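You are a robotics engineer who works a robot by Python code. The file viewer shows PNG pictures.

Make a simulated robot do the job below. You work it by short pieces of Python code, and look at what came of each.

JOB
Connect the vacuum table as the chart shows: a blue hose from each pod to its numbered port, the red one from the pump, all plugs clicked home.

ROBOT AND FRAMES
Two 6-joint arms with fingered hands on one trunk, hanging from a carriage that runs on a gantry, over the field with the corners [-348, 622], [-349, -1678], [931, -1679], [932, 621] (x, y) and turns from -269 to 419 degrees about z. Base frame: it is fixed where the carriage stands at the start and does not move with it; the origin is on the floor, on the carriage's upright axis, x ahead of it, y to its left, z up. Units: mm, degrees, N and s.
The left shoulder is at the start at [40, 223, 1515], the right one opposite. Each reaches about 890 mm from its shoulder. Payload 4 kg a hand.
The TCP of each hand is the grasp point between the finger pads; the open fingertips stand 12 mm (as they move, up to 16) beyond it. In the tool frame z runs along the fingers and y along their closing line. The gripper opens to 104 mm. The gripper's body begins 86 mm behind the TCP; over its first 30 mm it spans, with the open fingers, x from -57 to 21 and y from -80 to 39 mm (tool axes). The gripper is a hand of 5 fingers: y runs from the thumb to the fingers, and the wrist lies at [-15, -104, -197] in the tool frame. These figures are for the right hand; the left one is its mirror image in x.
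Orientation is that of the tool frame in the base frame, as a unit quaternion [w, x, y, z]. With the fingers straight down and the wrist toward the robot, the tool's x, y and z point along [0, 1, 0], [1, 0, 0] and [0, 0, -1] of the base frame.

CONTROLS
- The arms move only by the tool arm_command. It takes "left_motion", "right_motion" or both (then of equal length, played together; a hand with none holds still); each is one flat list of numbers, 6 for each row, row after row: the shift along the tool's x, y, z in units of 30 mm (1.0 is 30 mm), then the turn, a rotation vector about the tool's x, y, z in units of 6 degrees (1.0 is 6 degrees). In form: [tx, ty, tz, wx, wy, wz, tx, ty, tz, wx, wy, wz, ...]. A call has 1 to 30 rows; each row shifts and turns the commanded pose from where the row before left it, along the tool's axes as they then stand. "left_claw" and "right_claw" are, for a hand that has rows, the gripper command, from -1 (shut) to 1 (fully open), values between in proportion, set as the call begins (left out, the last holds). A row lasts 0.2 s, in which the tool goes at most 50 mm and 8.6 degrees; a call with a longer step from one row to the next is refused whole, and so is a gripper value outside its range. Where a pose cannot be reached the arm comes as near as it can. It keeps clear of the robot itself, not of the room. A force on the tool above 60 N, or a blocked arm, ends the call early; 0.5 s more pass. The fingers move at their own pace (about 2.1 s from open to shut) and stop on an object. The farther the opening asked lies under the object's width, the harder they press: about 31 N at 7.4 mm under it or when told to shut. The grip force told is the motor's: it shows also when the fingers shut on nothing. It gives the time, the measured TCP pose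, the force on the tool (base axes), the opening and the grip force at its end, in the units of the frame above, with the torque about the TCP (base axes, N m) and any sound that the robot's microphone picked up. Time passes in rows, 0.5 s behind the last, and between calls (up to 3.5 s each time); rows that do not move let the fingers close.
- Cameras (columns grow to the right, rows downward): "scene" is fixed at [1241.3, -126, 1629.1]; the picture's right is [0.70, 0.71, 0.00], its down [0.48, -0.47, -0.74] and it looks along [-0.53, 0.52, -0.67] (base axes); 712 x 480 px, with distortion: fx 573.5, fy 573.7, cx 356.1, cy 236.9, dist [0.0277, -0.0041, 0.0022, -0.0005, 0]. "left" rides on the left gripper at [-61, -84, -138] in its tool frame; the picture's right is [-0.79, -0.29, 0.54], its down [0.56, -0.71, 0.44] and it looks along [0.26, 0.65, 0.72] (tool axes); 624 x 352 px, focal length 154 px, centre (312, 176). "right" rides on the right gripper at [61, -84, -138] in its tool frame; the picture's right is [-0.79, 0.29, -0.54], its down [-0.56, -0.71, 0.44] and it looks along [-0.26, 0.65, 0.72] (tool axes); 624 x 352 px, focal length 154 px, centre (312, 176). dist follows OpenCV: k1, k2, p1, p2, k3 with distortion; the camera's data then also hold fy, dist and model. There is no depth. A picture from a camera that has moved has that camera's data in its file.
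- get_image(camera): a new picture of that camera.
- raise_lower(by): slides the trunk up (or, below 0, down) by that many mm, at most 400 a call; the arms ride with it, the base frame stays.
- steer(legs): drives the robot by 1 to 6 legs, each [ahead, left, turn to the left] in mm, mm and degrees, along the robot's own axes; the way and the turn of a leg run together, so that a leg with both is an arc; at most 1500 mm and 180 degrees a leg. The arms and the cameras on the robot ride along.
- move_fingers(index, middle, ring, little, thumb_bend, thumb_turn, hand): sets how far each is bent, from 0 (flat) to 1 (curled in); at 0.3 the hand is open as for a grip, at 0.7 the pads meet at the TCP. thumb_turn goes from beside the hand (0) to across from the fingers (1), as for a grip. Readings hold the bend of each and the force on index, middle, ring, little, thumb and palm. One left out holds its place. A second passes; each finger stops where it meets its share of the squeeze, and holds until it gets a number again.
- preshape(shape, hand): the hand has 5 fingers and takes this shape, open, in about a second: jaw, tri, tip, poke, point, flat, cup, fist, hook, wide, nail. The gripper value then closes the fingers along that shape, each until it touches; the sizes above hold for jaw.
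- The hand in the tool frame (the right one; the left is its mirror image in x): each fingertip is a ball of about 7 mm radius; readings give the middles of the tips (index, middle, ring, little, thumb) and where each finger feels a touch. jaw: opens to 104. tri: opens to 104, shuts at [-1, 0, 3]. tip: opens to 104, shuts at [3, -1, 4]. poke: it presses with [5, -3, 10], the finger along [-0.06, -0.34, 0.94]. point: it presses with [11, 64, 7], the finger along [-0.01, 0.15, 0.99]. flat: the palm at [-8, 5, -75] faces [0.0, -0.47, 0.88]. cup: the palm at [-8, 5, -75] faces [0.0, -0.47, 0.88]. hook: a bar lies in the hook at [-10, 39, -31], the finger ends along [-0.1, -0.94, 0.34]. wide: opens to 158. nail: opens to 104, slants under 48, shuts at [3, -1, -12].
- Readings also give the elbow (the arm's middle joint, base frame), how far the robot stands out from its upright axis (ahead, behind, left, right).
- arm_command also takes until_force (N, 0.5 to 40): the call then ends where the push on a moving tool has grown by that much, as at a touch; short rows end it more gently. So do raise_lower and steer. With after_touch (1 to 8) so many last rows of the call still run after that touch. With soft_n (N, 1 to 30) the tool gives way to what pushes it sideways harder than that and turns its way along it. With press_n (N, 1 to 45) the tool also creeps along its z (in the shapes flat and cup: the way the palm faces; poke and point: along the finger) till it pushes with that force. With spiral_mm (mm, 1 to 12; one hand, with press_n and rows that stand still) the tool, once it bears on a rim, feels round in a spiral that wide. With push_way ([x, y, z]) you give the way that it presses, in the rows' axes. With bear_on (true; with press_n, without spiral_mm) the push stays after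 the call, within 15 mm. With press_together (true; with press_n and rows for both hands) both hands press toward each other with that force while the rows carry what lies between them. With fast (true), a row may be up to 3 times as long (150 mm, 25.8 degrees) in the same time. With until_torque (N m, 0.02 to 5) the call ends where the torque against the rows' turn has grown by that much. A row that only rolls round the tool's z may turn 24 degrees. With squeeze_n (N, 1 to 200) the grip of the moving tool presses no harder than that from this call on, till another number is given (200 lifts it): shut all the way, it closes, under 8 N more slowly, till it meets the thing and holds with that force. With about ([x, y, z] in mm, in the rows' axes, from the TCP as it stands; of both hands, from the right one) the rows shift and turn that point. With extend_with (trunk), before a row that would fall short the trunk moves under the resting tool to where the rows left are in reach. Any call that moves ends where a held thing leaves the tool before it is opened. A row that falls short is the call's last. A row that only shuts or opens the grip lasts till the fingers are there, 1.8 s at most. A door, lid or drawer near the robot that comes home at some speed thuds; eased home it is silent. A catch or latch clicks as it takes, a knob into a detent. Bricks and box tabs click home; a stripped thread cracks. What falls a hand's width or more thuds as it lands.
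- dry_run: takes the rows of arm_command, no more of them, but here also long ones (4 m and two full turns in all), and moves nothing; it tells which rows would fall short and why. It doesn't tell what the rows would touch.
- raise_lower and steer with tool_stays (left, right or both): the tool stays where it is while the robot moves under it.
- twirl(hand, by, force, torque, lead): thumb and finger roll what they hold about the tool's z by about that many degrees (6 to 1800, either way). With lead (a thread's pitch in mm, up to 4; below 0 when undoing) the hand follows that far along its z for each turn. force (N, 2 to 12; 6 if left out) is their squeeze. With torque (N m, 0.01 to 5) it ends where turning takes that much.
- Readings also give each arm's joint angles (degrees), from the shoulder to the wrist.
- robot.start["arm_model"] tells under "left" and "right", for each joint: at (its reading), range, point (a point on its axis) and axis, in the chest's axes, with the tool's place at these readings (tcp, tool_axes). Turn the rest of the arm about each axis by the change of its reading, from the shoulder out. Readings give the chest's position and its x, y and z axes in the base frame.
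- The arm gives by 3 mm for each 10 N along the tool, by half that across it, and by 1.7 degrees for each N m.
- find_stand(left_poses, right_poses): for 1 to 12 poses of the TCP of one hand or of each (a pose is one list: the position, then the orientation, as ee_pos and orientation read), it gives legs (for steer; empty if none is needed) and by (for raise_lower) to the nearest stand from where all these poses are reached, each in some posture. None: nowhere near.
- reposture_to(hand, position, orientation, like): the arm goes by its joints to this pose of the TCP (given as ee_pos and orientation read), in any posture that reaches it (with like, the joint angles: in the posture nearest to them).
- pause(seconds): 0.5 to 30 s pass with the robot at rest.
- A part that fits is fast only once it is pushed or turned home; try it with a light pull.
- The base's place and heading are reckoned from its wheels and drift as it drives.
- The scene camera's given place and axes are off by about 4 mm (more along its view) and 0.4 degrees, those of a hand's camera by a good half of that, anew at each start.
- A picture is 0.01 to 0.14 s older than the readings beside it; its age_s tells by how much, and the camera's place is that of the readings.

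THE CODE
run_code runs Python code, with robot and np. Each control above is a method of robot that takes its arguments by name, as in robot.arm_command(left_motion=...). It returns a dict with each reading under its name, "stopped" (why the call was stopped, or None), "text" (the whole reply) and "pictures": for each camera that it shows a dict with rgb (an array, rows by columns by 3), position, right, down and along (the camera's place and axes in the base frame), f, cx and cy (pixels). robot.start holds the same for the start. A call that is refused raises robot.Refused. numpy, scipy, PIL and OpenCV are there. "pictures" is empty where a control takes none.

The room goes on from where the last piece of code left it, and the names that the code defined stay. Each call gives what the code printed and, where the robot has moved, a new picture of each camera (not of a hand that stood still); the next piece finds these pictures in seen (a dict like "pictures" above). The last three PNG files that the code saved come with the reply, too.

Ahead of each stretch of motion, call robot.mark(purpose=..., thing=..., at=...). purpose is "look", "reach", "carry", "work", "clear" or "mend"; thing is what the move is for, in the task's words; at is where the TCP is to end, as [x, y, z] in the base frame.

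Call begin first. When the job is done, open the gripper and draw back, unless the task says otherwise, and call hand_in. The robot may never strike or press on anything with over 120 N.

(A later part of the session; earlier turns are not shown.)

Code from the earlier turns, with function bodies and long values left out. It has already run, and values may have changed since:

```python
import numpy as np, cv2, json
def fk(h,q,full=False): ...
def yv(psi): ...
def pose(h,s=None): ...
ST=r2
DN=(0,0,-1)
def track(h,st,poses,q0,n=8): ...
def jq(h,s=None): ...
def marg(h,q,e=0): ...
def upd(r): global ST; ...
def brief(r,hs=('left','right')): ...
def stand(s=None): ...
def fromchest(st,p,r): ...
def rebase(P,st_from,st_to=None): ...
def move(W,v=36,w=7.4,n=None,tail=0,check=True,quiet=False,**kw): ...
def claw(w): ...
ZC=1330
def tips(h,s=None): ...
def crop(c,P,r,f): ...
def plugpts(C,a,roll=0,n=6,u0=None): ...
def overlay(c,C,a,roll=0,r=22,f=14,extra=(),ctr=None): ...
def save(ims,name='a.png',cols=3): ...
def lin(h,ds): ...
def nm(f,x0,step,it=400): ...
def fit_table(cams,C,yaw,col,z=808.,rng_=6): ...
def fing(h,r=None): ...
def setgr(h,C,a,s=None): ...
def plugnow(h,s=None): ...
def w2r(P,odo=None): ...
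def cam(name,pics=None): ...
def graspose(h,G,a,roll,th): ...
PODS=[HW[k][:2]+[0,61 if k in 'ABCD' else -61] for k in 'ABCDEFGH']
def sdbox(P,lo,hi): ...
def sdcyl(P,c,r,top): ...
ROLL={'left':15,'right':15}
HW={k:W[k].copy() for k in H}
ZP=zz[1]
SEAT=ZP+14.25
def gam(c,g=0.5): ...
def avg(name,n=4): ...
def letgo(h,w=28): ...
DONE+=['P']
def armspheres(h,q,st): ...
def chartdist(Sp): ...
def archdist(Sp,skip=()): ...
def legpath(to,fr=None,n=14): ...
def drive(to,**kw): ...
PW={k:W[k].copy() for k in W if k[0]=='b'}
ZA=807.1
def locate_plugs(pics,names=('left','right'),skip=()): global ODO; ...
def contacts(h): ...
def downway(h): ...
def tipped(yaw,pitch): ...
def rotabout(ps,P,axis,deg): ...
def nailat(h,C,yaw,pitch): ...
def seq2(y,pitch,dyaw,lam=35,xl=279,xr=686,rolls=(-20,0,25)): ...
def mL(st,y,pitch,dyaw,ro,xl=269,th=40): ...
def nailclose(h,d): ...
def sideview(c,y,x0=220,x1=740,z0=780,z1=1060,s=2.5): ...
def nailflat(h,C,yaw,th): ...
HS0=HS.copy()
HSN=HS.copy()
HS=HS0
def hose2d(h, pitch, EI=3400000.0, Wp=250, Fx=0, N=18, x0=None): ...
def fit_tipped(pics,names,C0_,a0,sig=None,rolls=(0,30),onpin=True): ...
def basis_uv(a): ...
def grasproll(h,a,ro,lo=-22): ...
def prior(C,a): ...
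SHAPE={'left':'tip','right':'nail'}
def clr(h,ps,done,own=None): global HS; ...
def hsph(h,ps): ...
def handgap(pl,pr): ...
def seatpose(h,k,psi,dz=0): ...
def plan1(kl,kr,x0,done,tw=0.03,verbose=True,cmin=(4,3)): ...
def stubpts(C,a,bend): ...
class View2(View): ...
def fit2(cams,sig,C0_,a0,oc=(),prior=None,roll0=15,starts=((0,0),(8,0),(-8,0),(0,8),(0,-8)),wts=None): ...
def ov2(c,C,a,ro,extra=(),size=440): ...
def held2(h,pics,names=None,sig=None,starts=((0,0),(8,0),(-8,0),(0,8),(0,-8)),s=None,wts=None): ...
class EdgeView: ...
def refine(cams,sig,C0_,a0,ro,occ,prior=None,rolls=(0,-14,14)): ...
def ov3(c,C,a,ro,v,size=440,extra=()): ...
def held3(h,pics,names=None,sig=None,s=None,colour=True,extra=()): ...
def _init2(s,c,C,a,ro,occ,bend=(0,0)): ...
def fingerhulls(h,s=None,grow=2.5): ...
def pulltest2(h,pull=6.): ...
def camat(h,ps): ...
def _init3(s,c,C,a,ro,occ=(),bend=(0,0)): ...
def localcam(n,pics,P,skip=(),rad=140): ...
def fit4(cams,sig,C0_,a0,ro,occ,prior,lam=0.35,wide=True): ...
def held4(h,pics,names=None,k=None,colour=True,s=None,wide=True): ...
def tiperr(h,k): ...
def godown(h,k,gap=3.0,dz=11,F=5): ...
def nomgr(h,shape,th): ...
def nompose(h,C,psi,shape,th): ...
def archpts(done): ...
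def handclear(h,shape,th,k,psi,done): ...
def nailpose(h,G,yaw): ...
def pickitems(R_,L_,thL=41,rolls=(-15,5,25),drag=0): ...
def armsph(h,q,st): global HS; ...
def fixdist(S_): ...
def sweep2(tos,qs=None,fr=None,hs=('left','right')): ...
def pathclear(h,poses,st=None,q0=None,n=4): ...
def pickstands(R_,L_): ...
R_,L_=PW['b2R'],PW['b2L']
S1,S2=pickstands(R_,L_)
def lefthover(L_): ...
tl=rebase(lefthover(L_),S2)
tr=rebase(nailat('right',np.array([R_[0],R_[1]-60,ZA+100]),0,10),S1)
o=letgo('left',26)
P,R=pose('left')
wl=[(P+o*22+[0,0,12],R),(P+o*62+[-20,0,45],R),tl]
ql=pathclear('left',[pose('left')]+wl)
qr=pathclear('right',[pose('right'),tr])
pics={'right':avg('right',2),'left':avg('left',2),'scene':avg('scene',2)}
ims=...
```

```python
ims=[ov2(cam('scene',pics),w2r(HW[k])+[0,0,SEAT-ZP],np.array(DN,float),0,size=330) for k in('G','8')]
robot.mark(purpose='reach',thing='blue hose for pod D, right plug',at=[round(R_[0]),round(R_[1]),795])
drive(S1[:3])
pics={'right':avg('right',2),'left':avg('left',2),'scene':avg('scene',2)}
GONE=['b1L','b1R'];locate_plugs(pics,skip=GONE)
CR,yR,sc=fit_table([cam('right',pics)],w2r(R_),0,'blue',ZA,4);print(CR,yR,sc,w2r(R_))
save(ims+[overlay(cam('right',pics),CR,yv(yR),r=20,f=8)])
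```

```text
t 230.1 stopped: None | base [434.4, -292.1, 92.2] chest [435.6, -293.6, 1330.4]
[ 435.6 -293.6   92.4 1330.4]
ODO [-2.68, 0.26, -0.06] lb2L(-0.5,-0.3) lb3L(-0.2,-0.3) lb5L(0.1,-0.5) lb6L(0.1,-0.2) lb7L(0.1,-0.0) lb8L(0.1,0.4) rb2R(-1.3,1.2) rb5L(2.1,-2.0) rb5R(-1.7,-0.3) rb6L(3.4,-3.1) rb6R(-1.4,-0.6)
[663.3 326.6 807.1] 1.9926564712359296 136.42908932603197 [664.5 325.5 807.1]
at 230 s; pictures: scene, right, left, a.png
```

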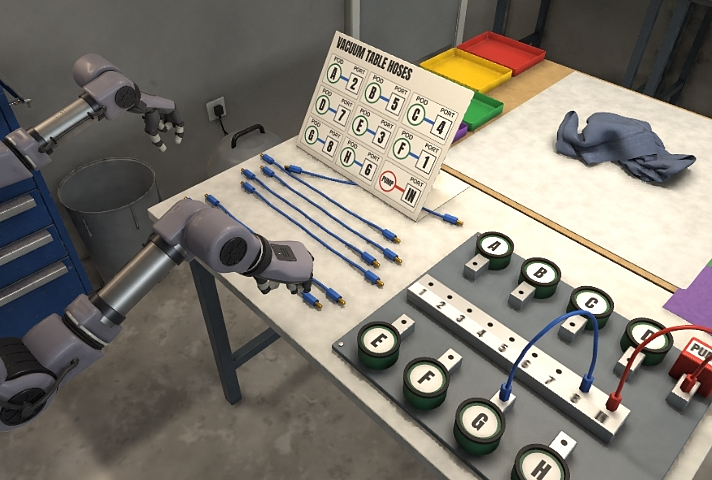

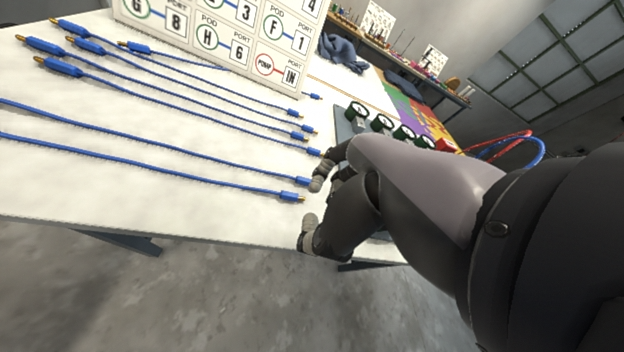

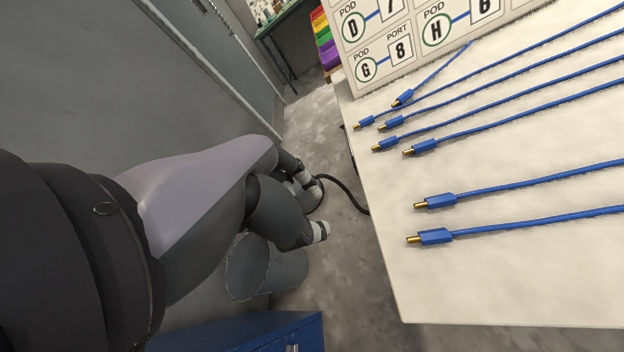

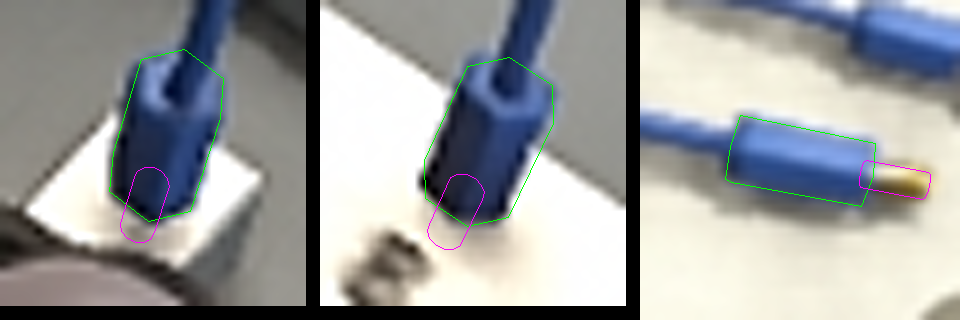

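```python
def nailreach(CR,yR,tilt=-20,w=22,back=2.5):
    G=CR-yv(yR)*back;way=[nailat('right',G+[0,-6,38],yR,tilt*0.7),nailat('right',G+[0,-0.5,5.5],yR,tilt)]
    pathclear('right',[pose('right')]+way)
    move({'right':way},v=26,right_claw=claw(w),quiet=True);fing('right');print(tips('right')[[0,4]].tolist())
    pics={'right':avg('right',2),'scene':avg('scene',1)}
    c=cam('right',pics);v=View2(dict(c),CR,yv(yR),fingerhulls('right'))
    def f(x):
        C=np.array([x[0],x[1],ZA]);a=yv(x[2]);b,p=plugpts(C,a,0);return -v.score2(b,p,stubpts(C,a,(x[3],0)),False)+0.05*x[3]**2
    o=nm(f,[CR[0],CR[1],yR,0],[2,2,3,2]);o=nm(f,o.x,[1,1,2,1]);C=np.array([o.x[0],o.x[1],ZA]);print('plug',C,o.x[2],'tips mid',tips('right')[[0,4]].mean(0))
    save([overlay(cam(n,pics),C,yv(o.x[2]),r=36,f=8,extra=tips('right')[[0,4]]) for n in('right','scene')])
    return C,o.x[2]
CR=np.array([663.8,326.2,ZA]);CR,yR=nailreach(CR,1.0)
```

```text
path right margin 3.0 arches [330, 331, 332, 334, 337, 338, 340, 341, 343] fixed [84, 68, 53, 37, 20, 12, 4, -3, -11] chart 271
right tips [  7.   17.4 -11.8] [  1.5 -18.9 -12.7] bend [0.72, 0.93, 0.95, 0.96, 0.5, 1.0] ff [0.0, 0.0, 0.0, 0.0, 0.1, 0.1] w 23.6 grip 0.1 []
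[[662.5901165945091, 345.50453868281875, 811.9725681666715], [659.1870172328863, 309.04746832344307, 809.1351511112399]]
plug [662.8 326.9 807.1] -3.166344897173473 tips mid [660.9 327.3 810.6]
at 232 s; pictures: scene, right, a.png
```

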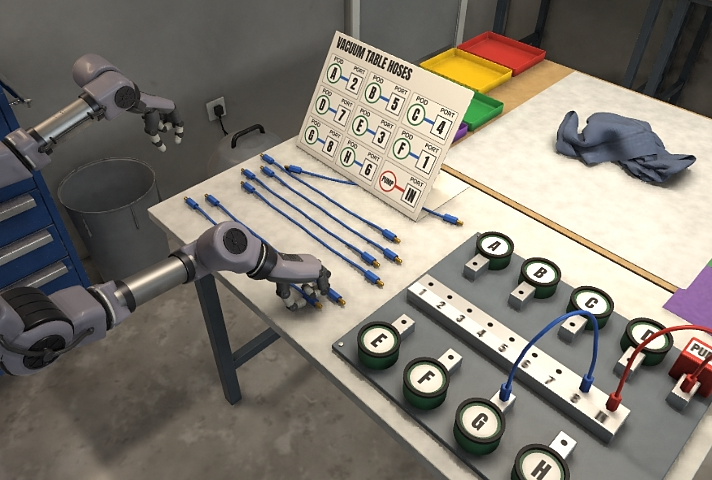

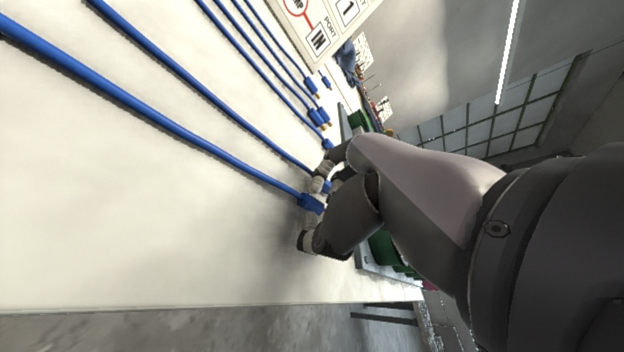

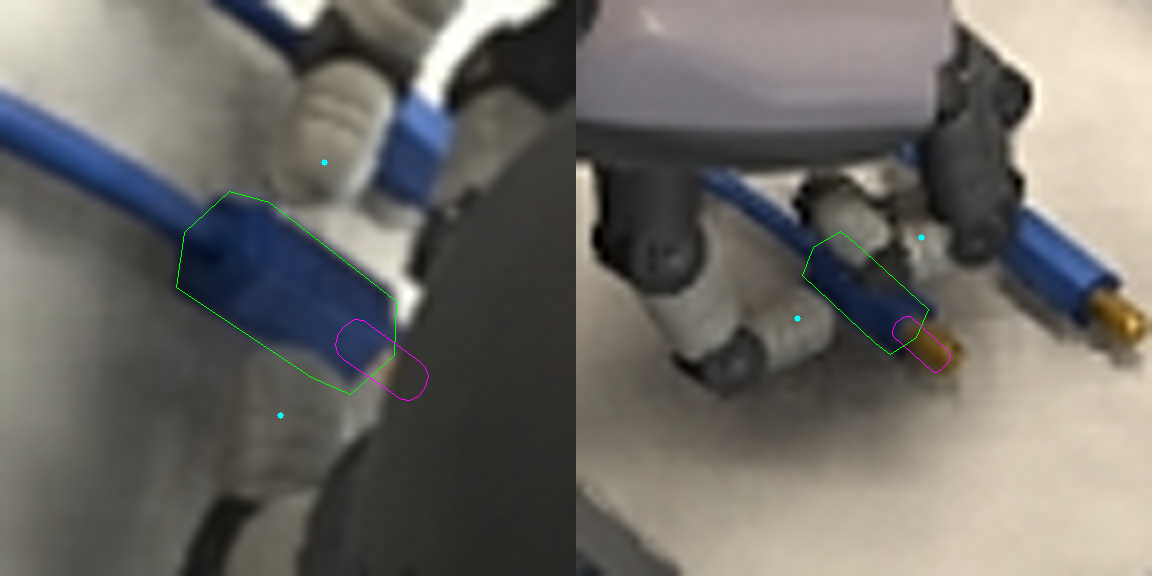

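```python
def nailclose(h,d):
    dz=tips(h)[0][2]-807.0
    r=upd(robot.arm_command(**{h+'_motion':lin(h,[(d[0],d[1],-dz*0.4),(0,0,-dz*0.35)]+[(0,0,0)]*2)},press_n=3,push_way=downway(h)))
    for k in range(2):
        if r[h+'_contact_force'][2]>1.5: break
        r=upd(robot.arm_command(**{h+'_motion':[0.]*6*3},press_n=3,push_way=downway(h)))
    print('F',r[h+'_contact_force'],np.round(tips(h)[[0,4]],1).tolist(),r[h+'_finger forces'],r['time_s'])
    r=upd(robot.arm_command(**{h+'_motion':[0.]*6*6,h+'_claw':-1},squeeze_n=5,press_n=3,push_way=downway(h)));brief(r,[h]);fing(h);contacts(h);print(tips(h)[[0,4]],'dist %.1f'%tipdist(h))
def tipdist(h): t=tips(h);return np.linalg.norm(t[0]-t[4])
nailclose('right',(0,-0.5))
```

```text
F [-1.6, -0.9, 5.1] [[660.9, 346.8, 810.7], [658.6, 310.1, 809.2]] [0.0, 0.1, 0.0, 0.0, 4.0, 0.1] 232.8
t 235.1 stopped: None | base [434.4, -292.3, 92.2] chest [435.5, -293.9, 1330.4]
  right pos [667.8, 328.3, 798.9] F [-0.1, -0.5, 2.8] M [0.02, 0.02, -0.01] w 11.8 grip 4.7 ff [4.8, 0.1, 0.0, 0.0, 5.2, 0.0] q [ 20.8  -9.6  56.9 -51.5 -46.   37.3]
   > right_touch: [[5.9, 5.7, -10.1], -, -, -, [1.5, -11.7, -11.4]]
   > right joints allow a turn about the tool's z of: [50.0, -110.0]
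right tips [  7.1  10.2 -12.5] [  0.1 -15.6 -14. ] bend [0.74, 0.99, 1.0, 1.0, 0.5, 1.0] ff [4.8, 0.1, 0.0, 0.0, 5.2, 0.0] w 11.8 grip 4.7 ['right_touch: [[5.9, 5.7, -10.1], -, -, -, [1.5, -11.7, -11.4]]']
span 18.0 idx n [ 0.9 -4.5 -2.5] thumb n [ 0.5  4.3 -2.3] pts [660.3 334.7 807.4] [660.  316.7 807.4]
[[659.4 339.2 809.9]
 [659.5 312.4 809.7]] dist 26.8
at 235 s; pictures: scene, right
```

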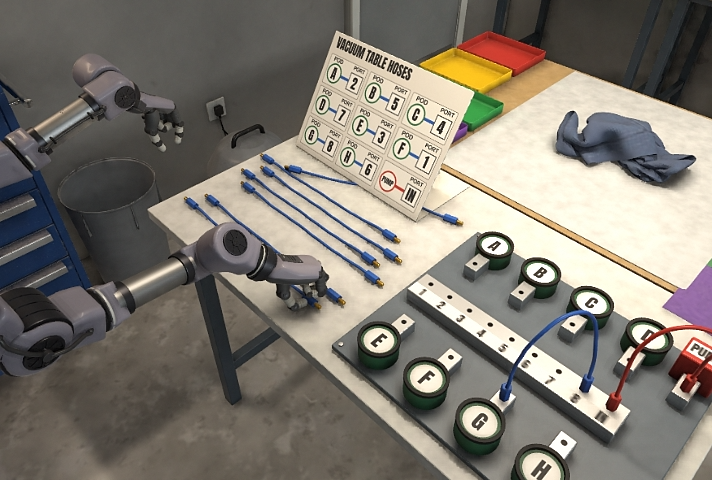

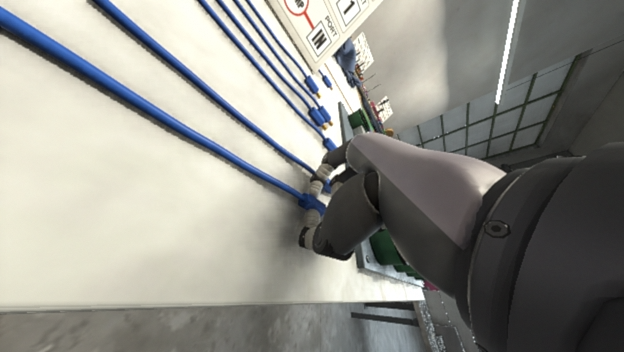

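```python
G=tips('right')[[0,4]].mean(0);G0=pose('right')[0]+pose('right')[1]@np.array([3.8,-1.8,-12.5]);print(G,G0)
way=[nailat('right',G0+[0,0,-0.3],0,-30),nailat('right',G0+[0,0,-0.8],0,-40),nailat('right',G0+[0,0,-1.5],0,-50)]
pathclear('right',[pose('right')]+way)
Rm=way[1][1];pw=[float(x) for x in Rm.T@np.array([0,0,-1.])]
move({'right':way},w=5.5,tail=2,right_claw=-1,squeeze_n=4,press_n=6,push_way=pw);fing('right');contacts('right');print(tips('right')[[0,4]],'dist %.1f'%tipdist('right'))
pics={'right':avg('right',2),'scene':avg('scene',1)};G=tips('right')[[0,4]].mean(0)
save([overlay(gam(cam(n,pics),0.7),np.array([G[0]+3,G[1],ZA]),yv(0),r=30,f=10,extra=tips('right')[[0,4]]) for n in('right','scene')])
```

```text
[659.4 325.8 809.8] [659.7 326.8 809.2]
 path right margin 3.0 arches [344, 346, 349, 351, 353, 356, 358, 361, 363, 366, 369, 371, 374] fixed [-15, -15, -15, -15, -15, -15, -15, -16, -16, -17, -17, -18, -18] chart 269
t 237.4 stopped: None | base [434.4, -292.3, 92.2] chest [435.6, -293.7, 1330.4]
  right pos [672.2, 328.5, 802.7] F [-0.5, -0.4, 7.7] M [-0.07, 0.09, 0.02] w 11.8 grip 4.3 ff [7.4, 0.0, 0.0, 0.1, 7.2, 0.0] q [ 28.3 -11.   29.  -96.4 -55.6  63.5]
   > right_touch: [[7.0, 5.8, -9.1], -, -, -, [1.0, -13.6, -10.5]]
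   > right joints allow a turn about the tool's z of: [10.0, -100.0]
right tips [  7.1   9.5 -11.6] [ -1.2 -15.9 -14.2] bend [0.74, 0.99, 1.0, 1.0, 0.5, 1.0] ff [7.4, 0.0, 0.0, 0.1, 7.2, 0.0] w 11.8 grip 4.3 ['right_touch: [[7.0, 5.8, -9.1], -, -, -, [1.0, -13.6, -10.5]]']
span 20.4 idx n [ 1.5 -3.4 -2.4] thumb n [ 1.8  3.  -3.4] pts [661.6 335.5 804.8] [661.7 315.1 805.3]
[[660.1 338.9 807.3]
 [659.9 312.1 808.7]] dist 26.8
at 237 s; pictures: scene, right, a.png
```

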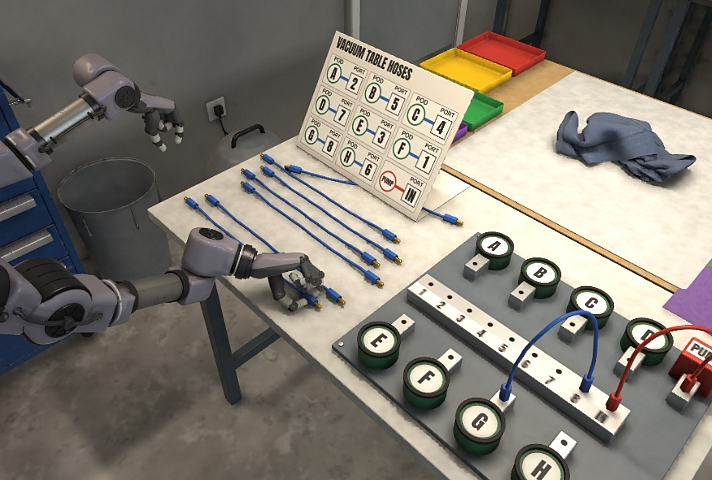

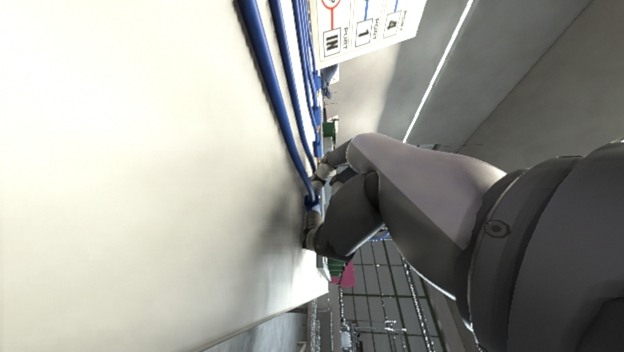

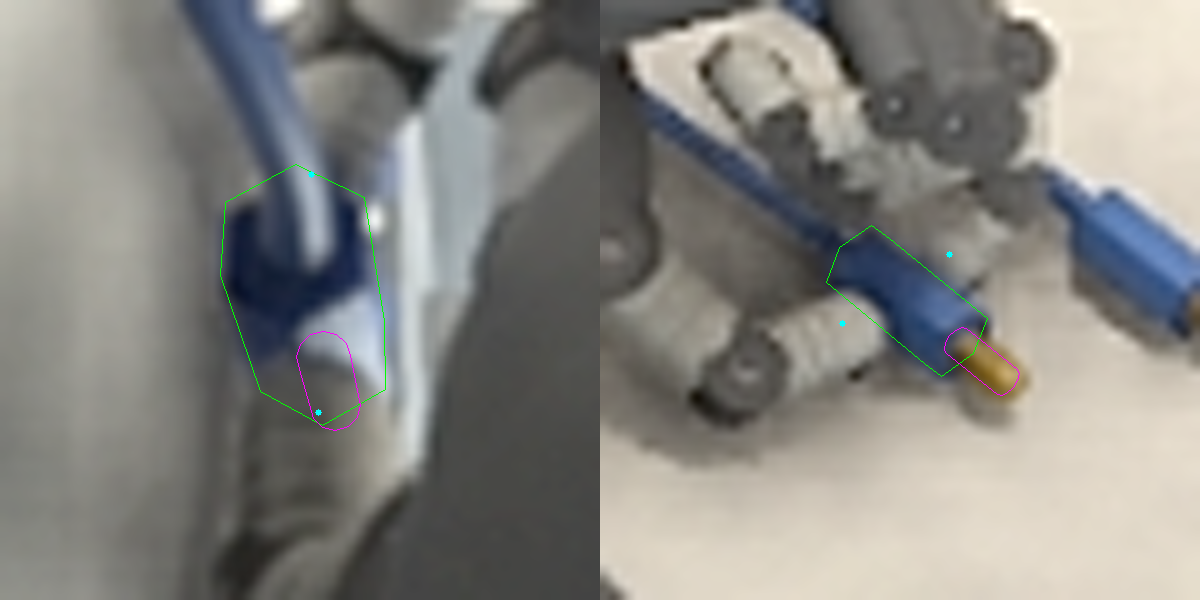

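```python
robot.mark(purpose='carry',thing='blue hose for port 7, right plug',at=[600,326,910])
setgr('right',np.array([663.3,325.6,ZA]),yv(0))
r=upd(robot.arm_command(right_motion=lin('right',[(0,0,3),(0,0,3),(0,0,2),(0,0,1),(0,0,1),(0,0,1)]),right_claw=-1,squeeze_n=14));brief(r,['right']);fing('right');contacts('right');print(tips('right')[[0,4]],'dist %.1f'%tipdist('right'))
pics={'right':avg('right',2),'scene':avg('scene',1)};C,a=plugnow('right')
save([overlay(gam(cam(n,pics),0.7),C,a,r=30,f=10,extra=tips('right')[[0,4]]) for n in('right','scene')])
```

```text
t 239.2 stopped: None | base [434.4, -292.3, 92.2] chest [435.4, -294.0, 1330.4]
  right pos [673.0, 326.4, 810.1] F [0.6, 0.0, 0.1] M [-0.02, 0.0, -0.01] w 11.0 grip 7.8 ff [6.6, 0.0, 0.1, 0.0, 6.0, 0.1] q [ 26.7 -11.3  33.4 -94.7 -55.4  59.9]
   > right_touch: [[6.6, 6.7, -11.2], -, -, -, [2.9, -10.8, -11.3]]
   > right joints allow a turn about the tool's z of: [20.0, -100.0]
right tips [  7.1   9.5 -11.6] [  1.6 -16.1 -13.3] bend [0.74, 1.0, 1.0, 1.0, 0.5, 1.0] ff [6.6, 0.0, 0.1, 0.0, 6.0, 0.1] w 11.0 grip 7.8 ['right_touch: [[6.6, 6.7, -11.2], -, -, -, [2.9, -10.8, -11.3]]']
span 17.9 idx n [ 0.3 -2.8 -0.6] thumb n [ 1.4  5.6 -0.9] pts [661.1 334.  814.1] [661.1 316.2 812.5]
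[[660.9 336.8 814.7]
 [659.7 310.6 813.4]] dist 26.2
at 239 s; pictures: scene, right, a.png
```

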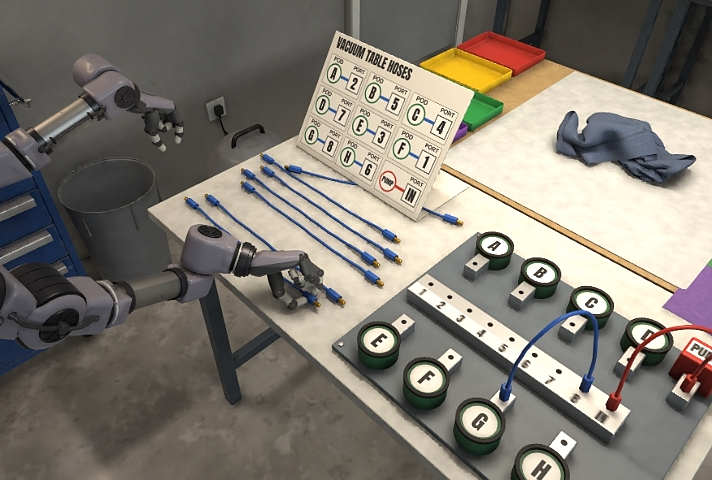

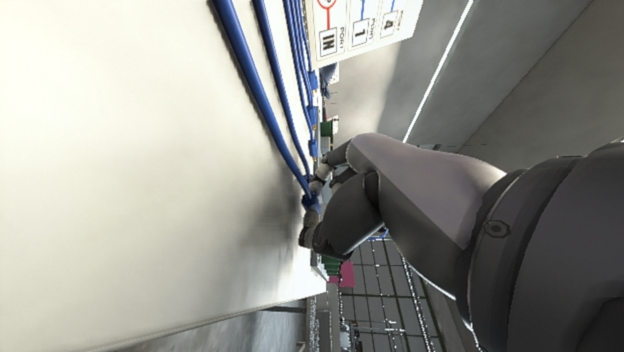

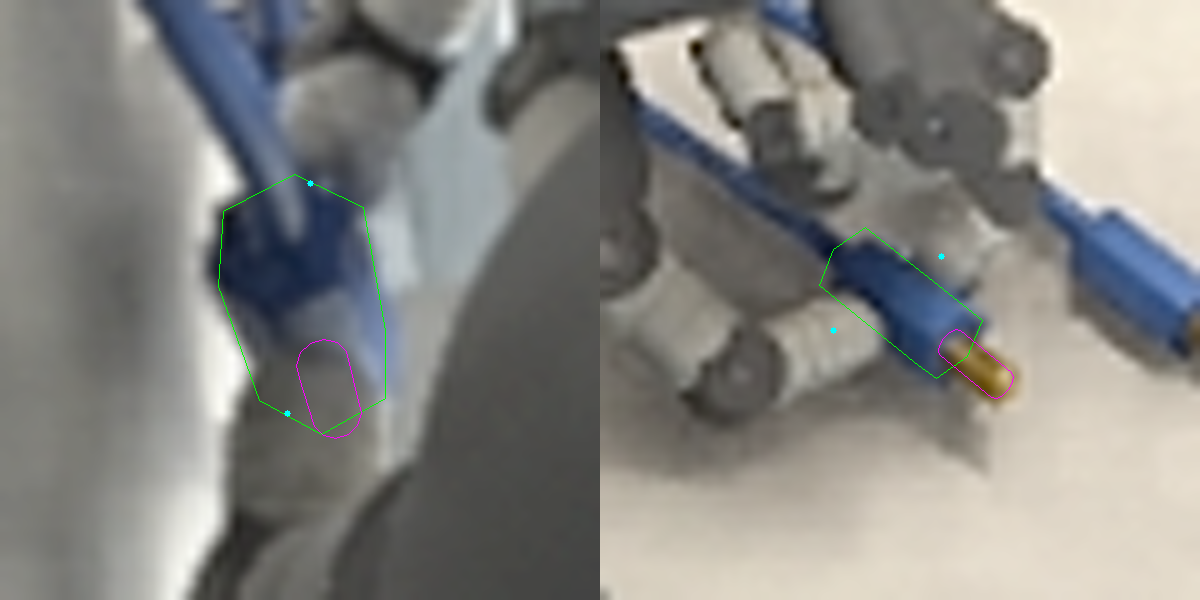

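```python
r=upd(robot.arm_command(right_motion=lin('right',[(0,0,1),(-0.3,0,1.5),(-0.3,0,1.5)]),right_claw=-1,squeeze_n=14));brief(r,['right']);fing('right');contacts('right');print(tips('right')[[0,4]],'dist %.1f'%tipdist('right'))
pics={'right':avg('right',2),'scene':avg('scene',1)};C,a=plugnow('right')
save([overlay(gam(cam(n,pics),0.7),C,a,r=30,f=10,extra=tips('right')[[0,4]]) for n in('right','scene')])
```

```text
t 240.0 stopped: None | base [434.4, -292.3, 92.2] chest [435.5, -293.9, 1330.4]
  right pos [672.8, 326.9, 814.0] F [-0.5, -0.8, 0.0] M [-0.02, 0.03, 0.03] w 10.2 grip 9.3 ff [8.7, 0.0, 0.0, 0.1, 8.0, 0.1] q [ 26.6 -11.5  34.3 -94.3 -55.4  58.9]
   > right_touch: [[5.2, 6.4, -10.7], -, -, -, [1.6, -9.7, -9.8]]
   > right joints allow a turn about the tool's z of: [20.0, -100.0]
right tips [  7.   11.  -11.9] [  0.  -15.3 -13.3] bend [0.74, 1.0, 1.0, 1.0, 0.5, 1.0] ff [8.7, 0.0, 0.0, 0.1, 8.0, 0.1] w 10.2 grip 9.3 ['right_touch: [[5.2, 6.4, -10.7], -, -, -, [1.6, -9.7, -9.8]]']
span 16.5 idx n [ 1.4 -4.8 -0.6] thumb n [ 2.4  6.  -2. ] pts [662.2 333.8 818.6] [663.  317.5 816.7]
[[660.7 338.7 819.2]
 [660.6 311.4 818.7]] dist 27.3
at 240 s; pictures: scene, right, a.png
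```

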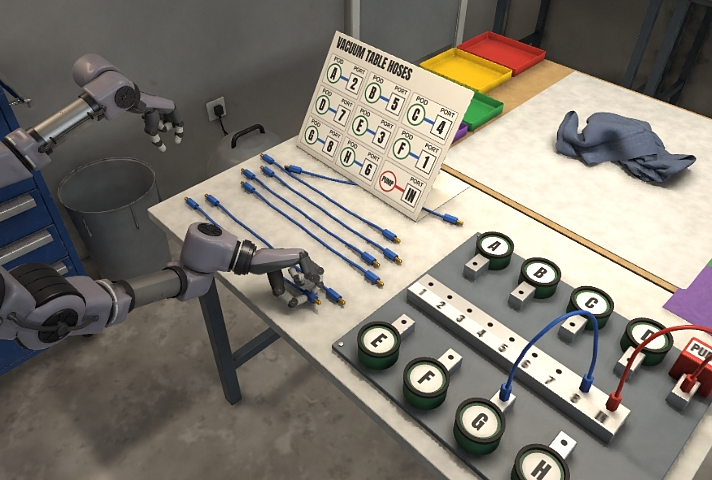

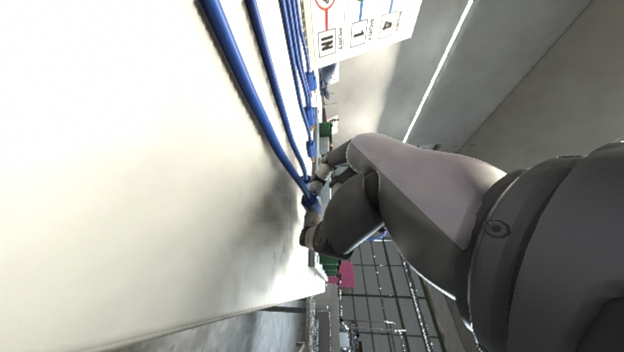

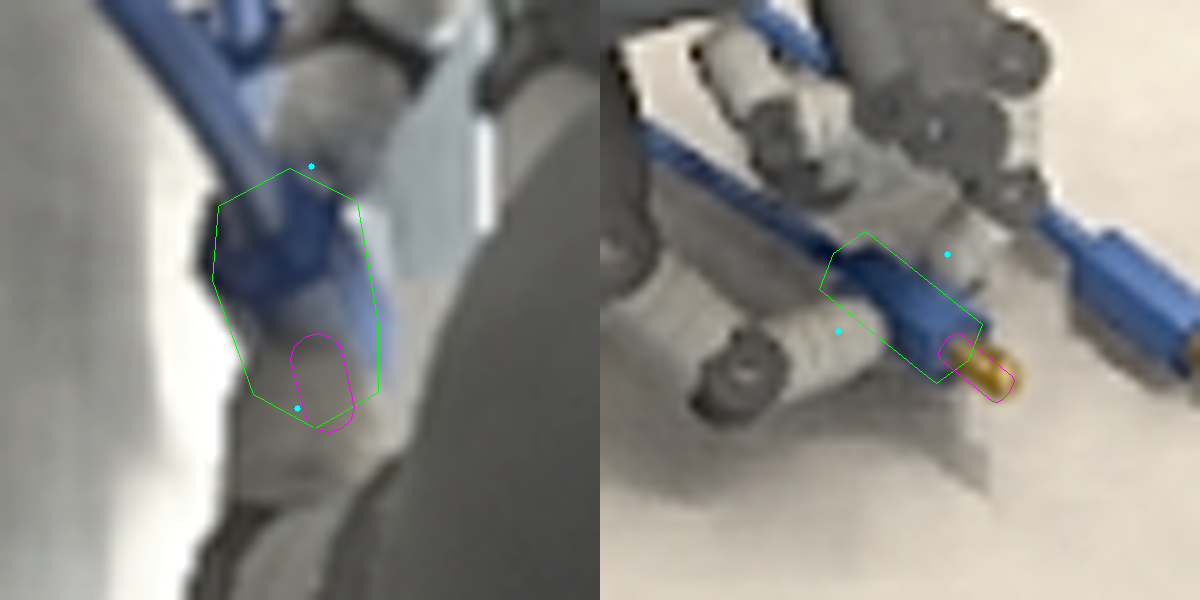

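```python
robot.mark(purpose='work',thing='seat the plug in the pinch',at=[672,327,804])
r=upd(robot.arm_command(right_motion=lin('right',[(0,0,-4),(0,0,-3.5),(0,0,-2),(0,0,0),(0,0,0),(0,0,0)]),right_claw=-1,squeeze_n=10,press_n=10,push_way=downway('right')));brief(r,['right']);fing('right');contacts('right');print(tips('right')[[0,4]],'dist %.1f'%tipdist('right'))
pics={'right':avg('right',2),'scene':avg('scene',1)};C,a=plugnow('right')
save([crop(gam(cam(n,pics),0.6),C,22,14)[0] for n in('right','scene')])
```

```text
t 241.4 stopped: None | base [434.4, -292.3, 92.2] chest [436.0, -293.5, 1330.3]
  right pos [674.0, 329.2, 801.7] F [0.9, -1.2, 9.9] M [0.03, 0.12, 0.01] w 11.0 grip 9.8 ff [17.3, 0.1, 0.1, 0.1, 10.9, 0.0] q [ 28.4 -10.9  28.7 -96.5 -55.5  63.9]
   > right_touch: [[7.0, 5.5, -7.9], -, -, -, [-0.1, -10.6, -12.4]]
   > right joints allow a turn about the tool's z of: [10.0, -100.0]
right tips [  6.5  10.4 -12. ] [ -2.  -15.1 -13.7] bend [0.74, 1.0, 1.0, 1.0, 0.5, 1.0] ff [17.3, 0.1, 0.1, 0.1, 10.9, 0.0] w 11.0 grip 9.8 ['right_touch: [[7.0, 5.5, -7.9], -, -, -, [-0.1, -10.6, -12.4]]']
span 18.2 idx n [ 2.2 -4.3 -4.2] thumb n [ 0.4  4.9 -1.1] pts [664.3 335.9 803. ] [663.1 318.2 806.9]
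[[662.1 340.2 807.3]
 [662.7 313.3 808. ]] dist 26.9
at 241 s; pictures: scene, right, a.png
```

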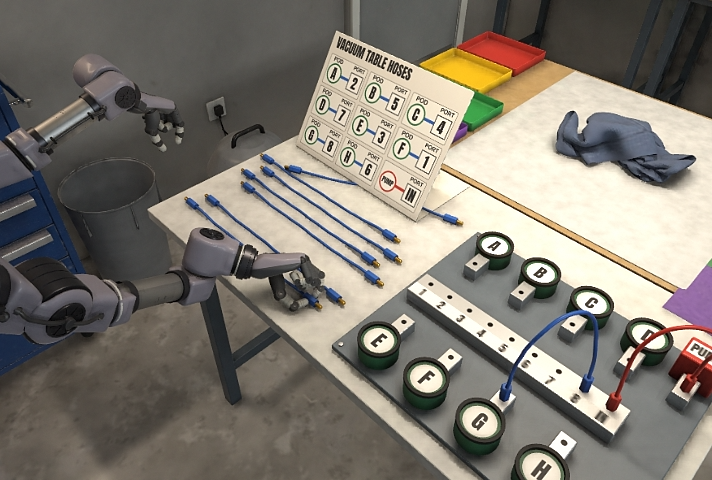

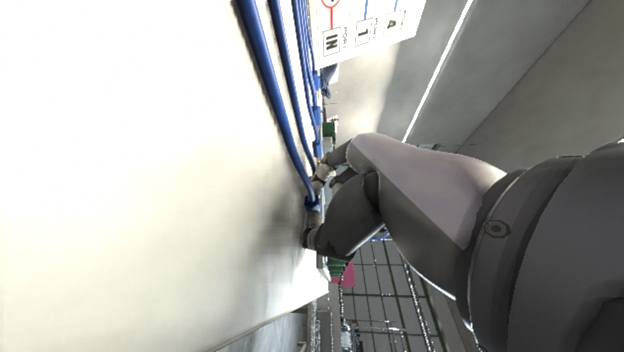

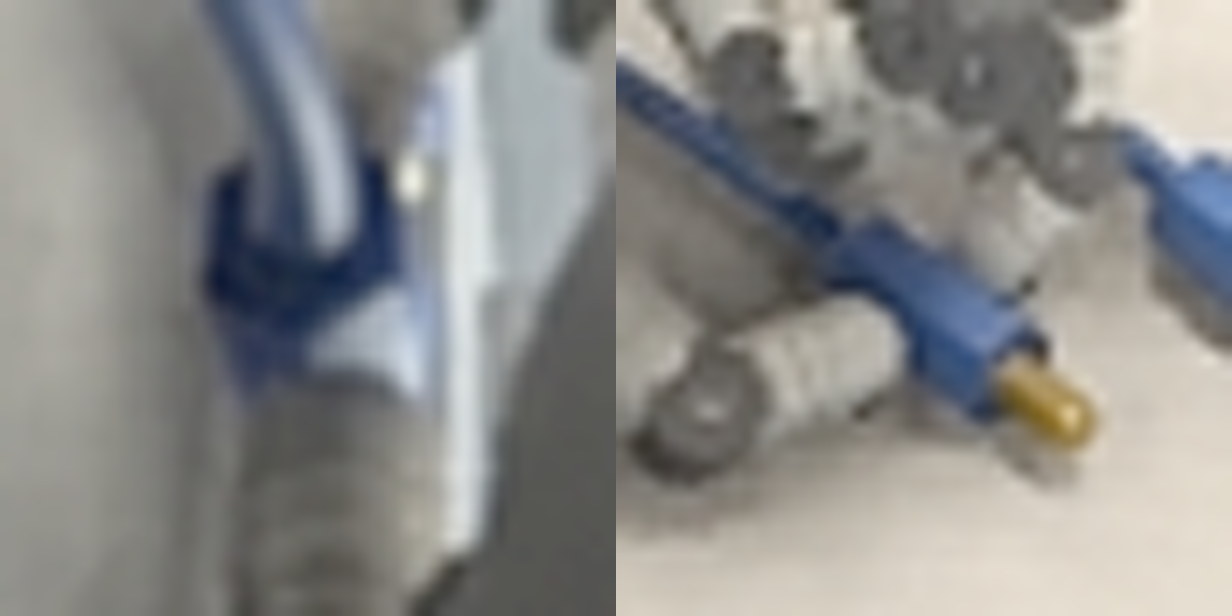

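```python
robot.mark(purpose='carry',thing='blue hose for port 7, right plug',at=[600,326,910])
setgr('right',np.array([665.5,326.7,ZA]),yv(0))
r=upd(robot.arm_command(right_motion=lin('right',[(0,0,4),(0,0,3),(0,0,1.5),(0,0,0.5)]+[(0,0,0.1)]*5),right_claw=-1,squeeze_n=20));brief(r,['right']);fing('right');contacts('right');print(tips('right')[[0,4]],'dist %.1f'%tipdist('right'))
pics={'right':avg('right',2),'scene':avg('scene',1)};C,a=plugnow('right')
save([crop(gam(cam(n,pics),0.6),C,22,14)[0] for n in('right','scene')])
```

```text
t 243.3 stopped: None | base [434.4, -292.3, 92.2] chest [435.5, -294.0, 1330.4]
  right pos [672.8, 326.7, 808.9] F [0.2, 0.5, -0.6] M [-0.01, -0.01, 0.0] w 9.1 grip 9.3 ff [9.0, 0.0, 0.1, 0.0, 8.1, 0.0] q [ 27.1 -11.3  32.3 -95.1 -55.4  60.7]
   > right_touch: [[4.7, 6.5, -10.0], -, -, -, [0.4, -10.8, -10.5]]
   > right joints allow a turn about the tool's z of: [10.0, -100.0]
right tips [  7.    9.6 -11.1] [ -1.1 -14.7 -13.5] bend [0.74, 1.0, 1.0, 1.0, 0.5, 1.0] ff [9.0, 0.0, 0.1, 0.0, 8.1, 0.0] w 9.1 grip 9.3 ['right_touch: [[4.7, 6.5, -10.0], -, -, -, [0.4, -10.8, -10.5]]']
span 17.8 idx n [ 1.9 -3.5  0.2] thumb n [ 1.9  4.3 -2. ] pts [663.  333.6 813.5] [663.1 315.8 812.6]
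[[661.2 337.2 813.2]
 [661.2 311.5 814.7]] dist 25.7
at 243 s; pictures: scene, right, a.png
```

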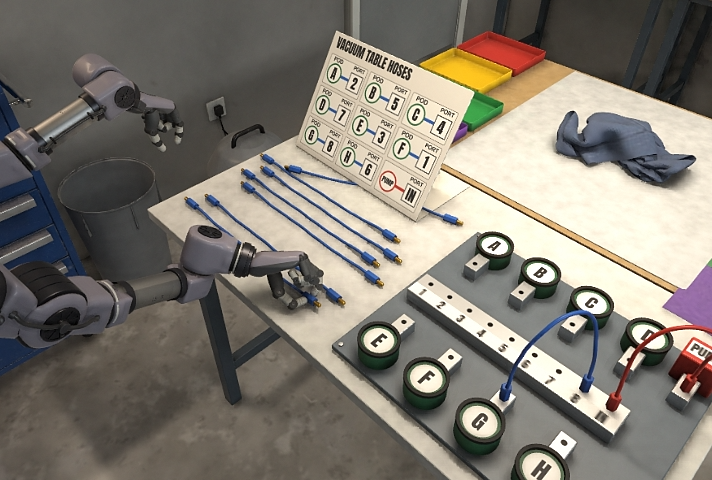

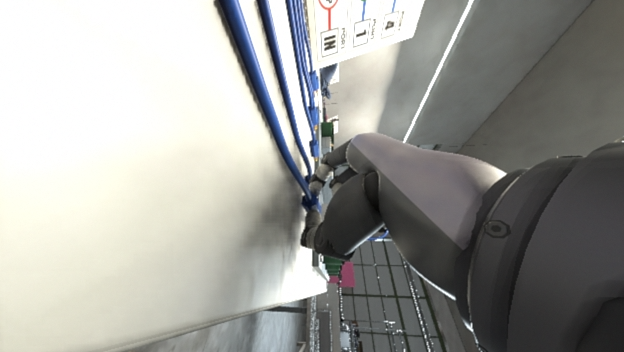

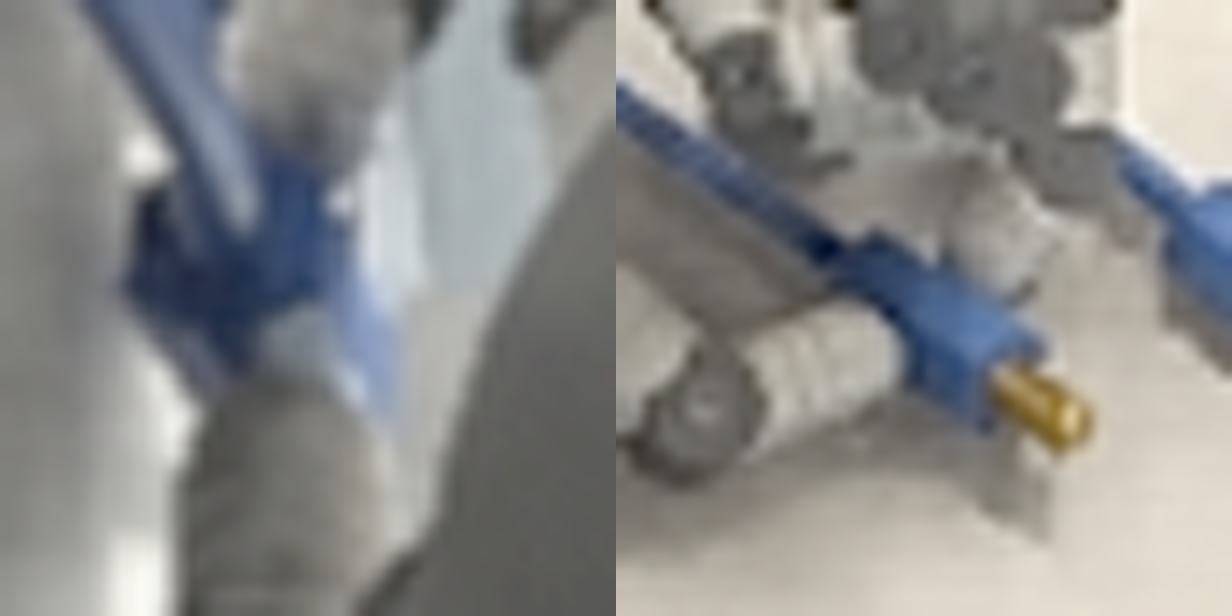

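```python
r=upd(robot.arm_command(right_motion=[0.]*6*7,right_claw=-1,squeeze_n=20));brief(r,['right']);fing('right');contacts('right');print(tips('right')[[0,4]],'dist %.1f'%tipdist('right'))
pics={'right':avg('right',2),'scene':avg('scene',1)};C,a=plugnow('right')
save([crop(gam(cam(n,pics),0.6),C,22,14)[0] for n in('right','scene')])
```

```text
t 244.8 stopped: None | base [434.4, -292.3, 92.2] chest [435.5, -294.0, 1330.4]
  right pos [672.9, 326.8, 809.0] F [-0.6, 0.3, 0.3] M [-0.02, 0.02, 0.0] w 9.1 grip 9.3 ff [9.1, 0.0, 0.0, 0.1, 8.0, 0.1] q [ 27.1 -11.3  32.3 -95.1 -55.4  60.8]
   > right_touch: [[5.2, 5.4, -9.7], -, -, -, [1.1, -10.4, -10.0]]
   > right joints allow a turn about the tool's z of: [10.0, -100.0]
right tips [  7.    9.6 -11.1] [ -1.1 -14.7 -13.5] bend [0.74, 1.0, 1.0, 1.0, 0.5, 1.0] ff [9.1, 0.0, 0.0, 0.1, 8.0, 0.1] w 9.1 grip 9.3 ['right_touch: [[5.2, 5.4, -9.7], -, -, -, [1.1, -10.4, -10.0]]']
span 16.3 idx n [ 1.6 -4.4 -0.6] thumb n [ 1.9  4.9 -2.8] pts [662.9 332.8 812.7] [663.2 316.5 812. ]
[[661.3 337.3 813.3]
 [661.3 311.6 814.8]] dist 25.7
at 245 s; pictures: scene, a.png
```

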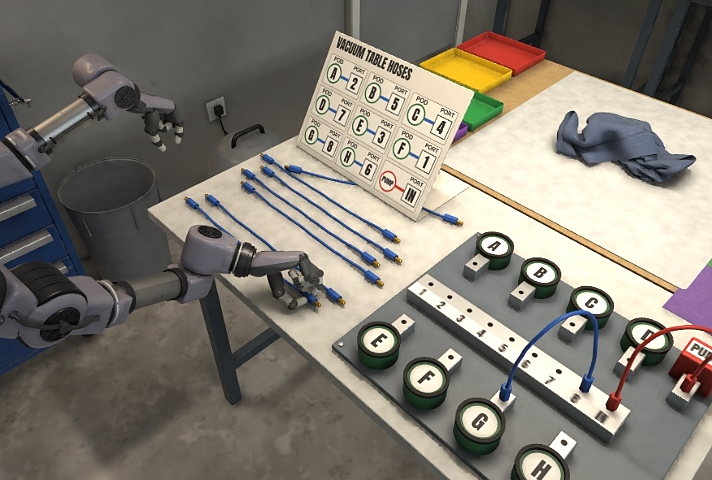

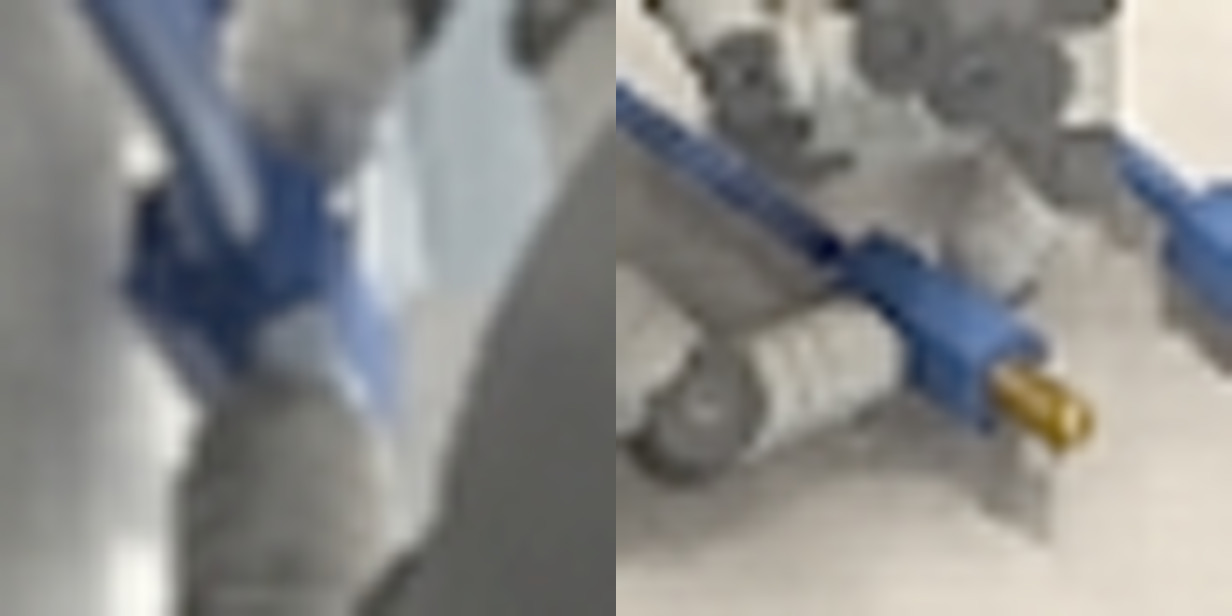

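```python
pics={'right':avg('right',5),'scene':avg('scene',5)}
ROLL['right']=-12;C,a=plugnow('right');setgr('right',C+[0,0,0],tipped(0,-9))
def held5(h,pics,names,sig,rolls):
    P,R=pose(h);ft=np.array(ST[h+'_fingertips']);mid=P+R@(ft[0]+ft[4])/2;C0_,a0=plugnow(h)
    def prior(C,a): d=mid-C;off=d-a*(d@a);return 0.1*(off@off)
    cams=[gam(cam(n,pics),0.75) for n in names]
    C,a,ro,cs,vs=fit4(cams,sig,C0_,a0,rolls,fingerhulls(h),prior,lam=0.15)
    for v,c in zip(vs,cs): v.c=c
    return C,a,ro,[ov3(c,C,a,ro,v,size=560,extra=tips(h)[[0,4]]) for c,v in zip(cs,vs)]
C,a,ro,ims=held5('right',pics,['right','scene'],[0.3,1.2],-12)
def section(h,C,a,ro):
    u,v=basis_uv(a);out=[]
    for t in tips(h)[[0,4]]:
        d=t-C;ang_=np.degrees(np.arctan2(d@v,d@u));out.append('r %.1f along %.1f angle %.0f from vertex %.0f'%(np.hypot(d@u,d@v),d@a,ang_,(ang_-ro+30)%60-30))
    print(u,v,out)
section('right',C,a,ro);save(ims)
```

```text
fit C [665.1 324.3 811.4] axis [100.   2.   8.] roll -3 offs [-0.1  0.   0.3  0.4] score 215 | alts [(224, [0.2, 0.1, 0.0]), (187, [0.9, -0.3, 0.1]), (213, [-0.3, -1.7, 1.1]), (229, [0.1, -0.0, 0.1])]
[ 0. -1. -0.] [-0.1 -0.   1. ] ['r 13.3 along -3.4 angle 170 from vertex -7', 'r 13.1 along -3.8 angle 16 from vertex 20']
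at 245 s; pictures: a.png
```

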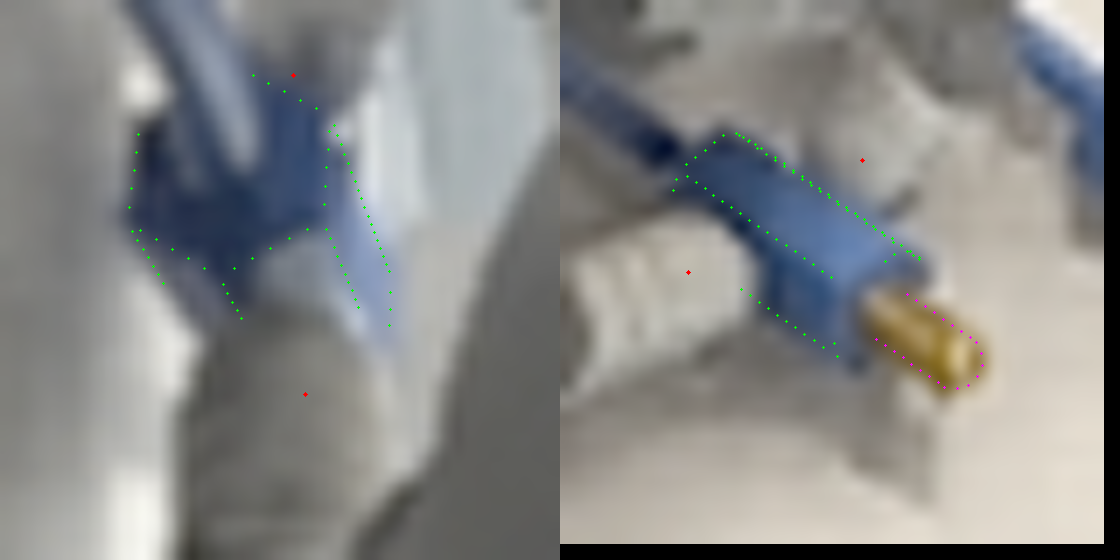

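```python
robot.mark(purpose='mend',thing='blue hose for port 7, right plug',at=[667,310,795])
r=upd(robot.arm_command(right_motion=lin('right',[(0,-6,0),(0,-8,-1),(0,-3,-3.5)])))
CR=np.array([665,307.3,ZA])
r=upd(robot.arm_command(right_motion=[0.]*6,right_claw=claw(23)))
way=[nailat('right',CR+[-1,0,9],0,-30),nailat('right',CR+[-1,0,5.5],0,0)]
move({'right':way},w=7.4,quiet=True);fing('right');print(np.round(tips('right')[[0,4]],1).tolist())
def plugfit_flat(CR,yR):
    pics={'right':avg('right',2),'scene':avg('scene',1)}
    c=cam('right',pics);v=View2(dict(c),CR,yv(yR),fingerhulls('right'))
    def f(x):
        C=np.array([x[0],x[1],ZA]);a=yv(x[2]);b,p=plugpts(C,a,0);return -v.score2(b,p,stubpts(C,a,(x[3],0)),False)+0.05*x[3]**2
    o=nm(f,[CR[0],CR[1],yR,0],[2,2,3,2]);o=nm(f,o.x,[1,1,2,1]);C=np.array([o.x[0],o.x[1],ZA]);print('plug',C,o.x[2],'tips mid',tips('right')[[0,4]].mean(0))
    save([overlay(cam(n,pics),C,yv(o.x[2]),r=36,f=8,extra=tips('right')[[0,4]]) for n in('right','scene')]);return C,o.x[2]
CR,yR=plugfit_flat(CR,-3)
```

```text
right tips [  7.6  18.  -11.5] [  1.  -19.2 -12.4] bend [0.72, 0.93, 0.95, 0.96, 0.5, 1.0] ff [0.1, 0.0, 0.0, 0.0, 0.0, 0.0] w 23.8 grip 0.0 []
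[[664.8, 328.1, 812.0], [661.2, 290.5, 810.8]]
plug [663.3 306.6 807.1] -3.2629650608537366 tips mid [663.  309.3 811.4]
at 249 s; pictures: scene, right, a.png
```

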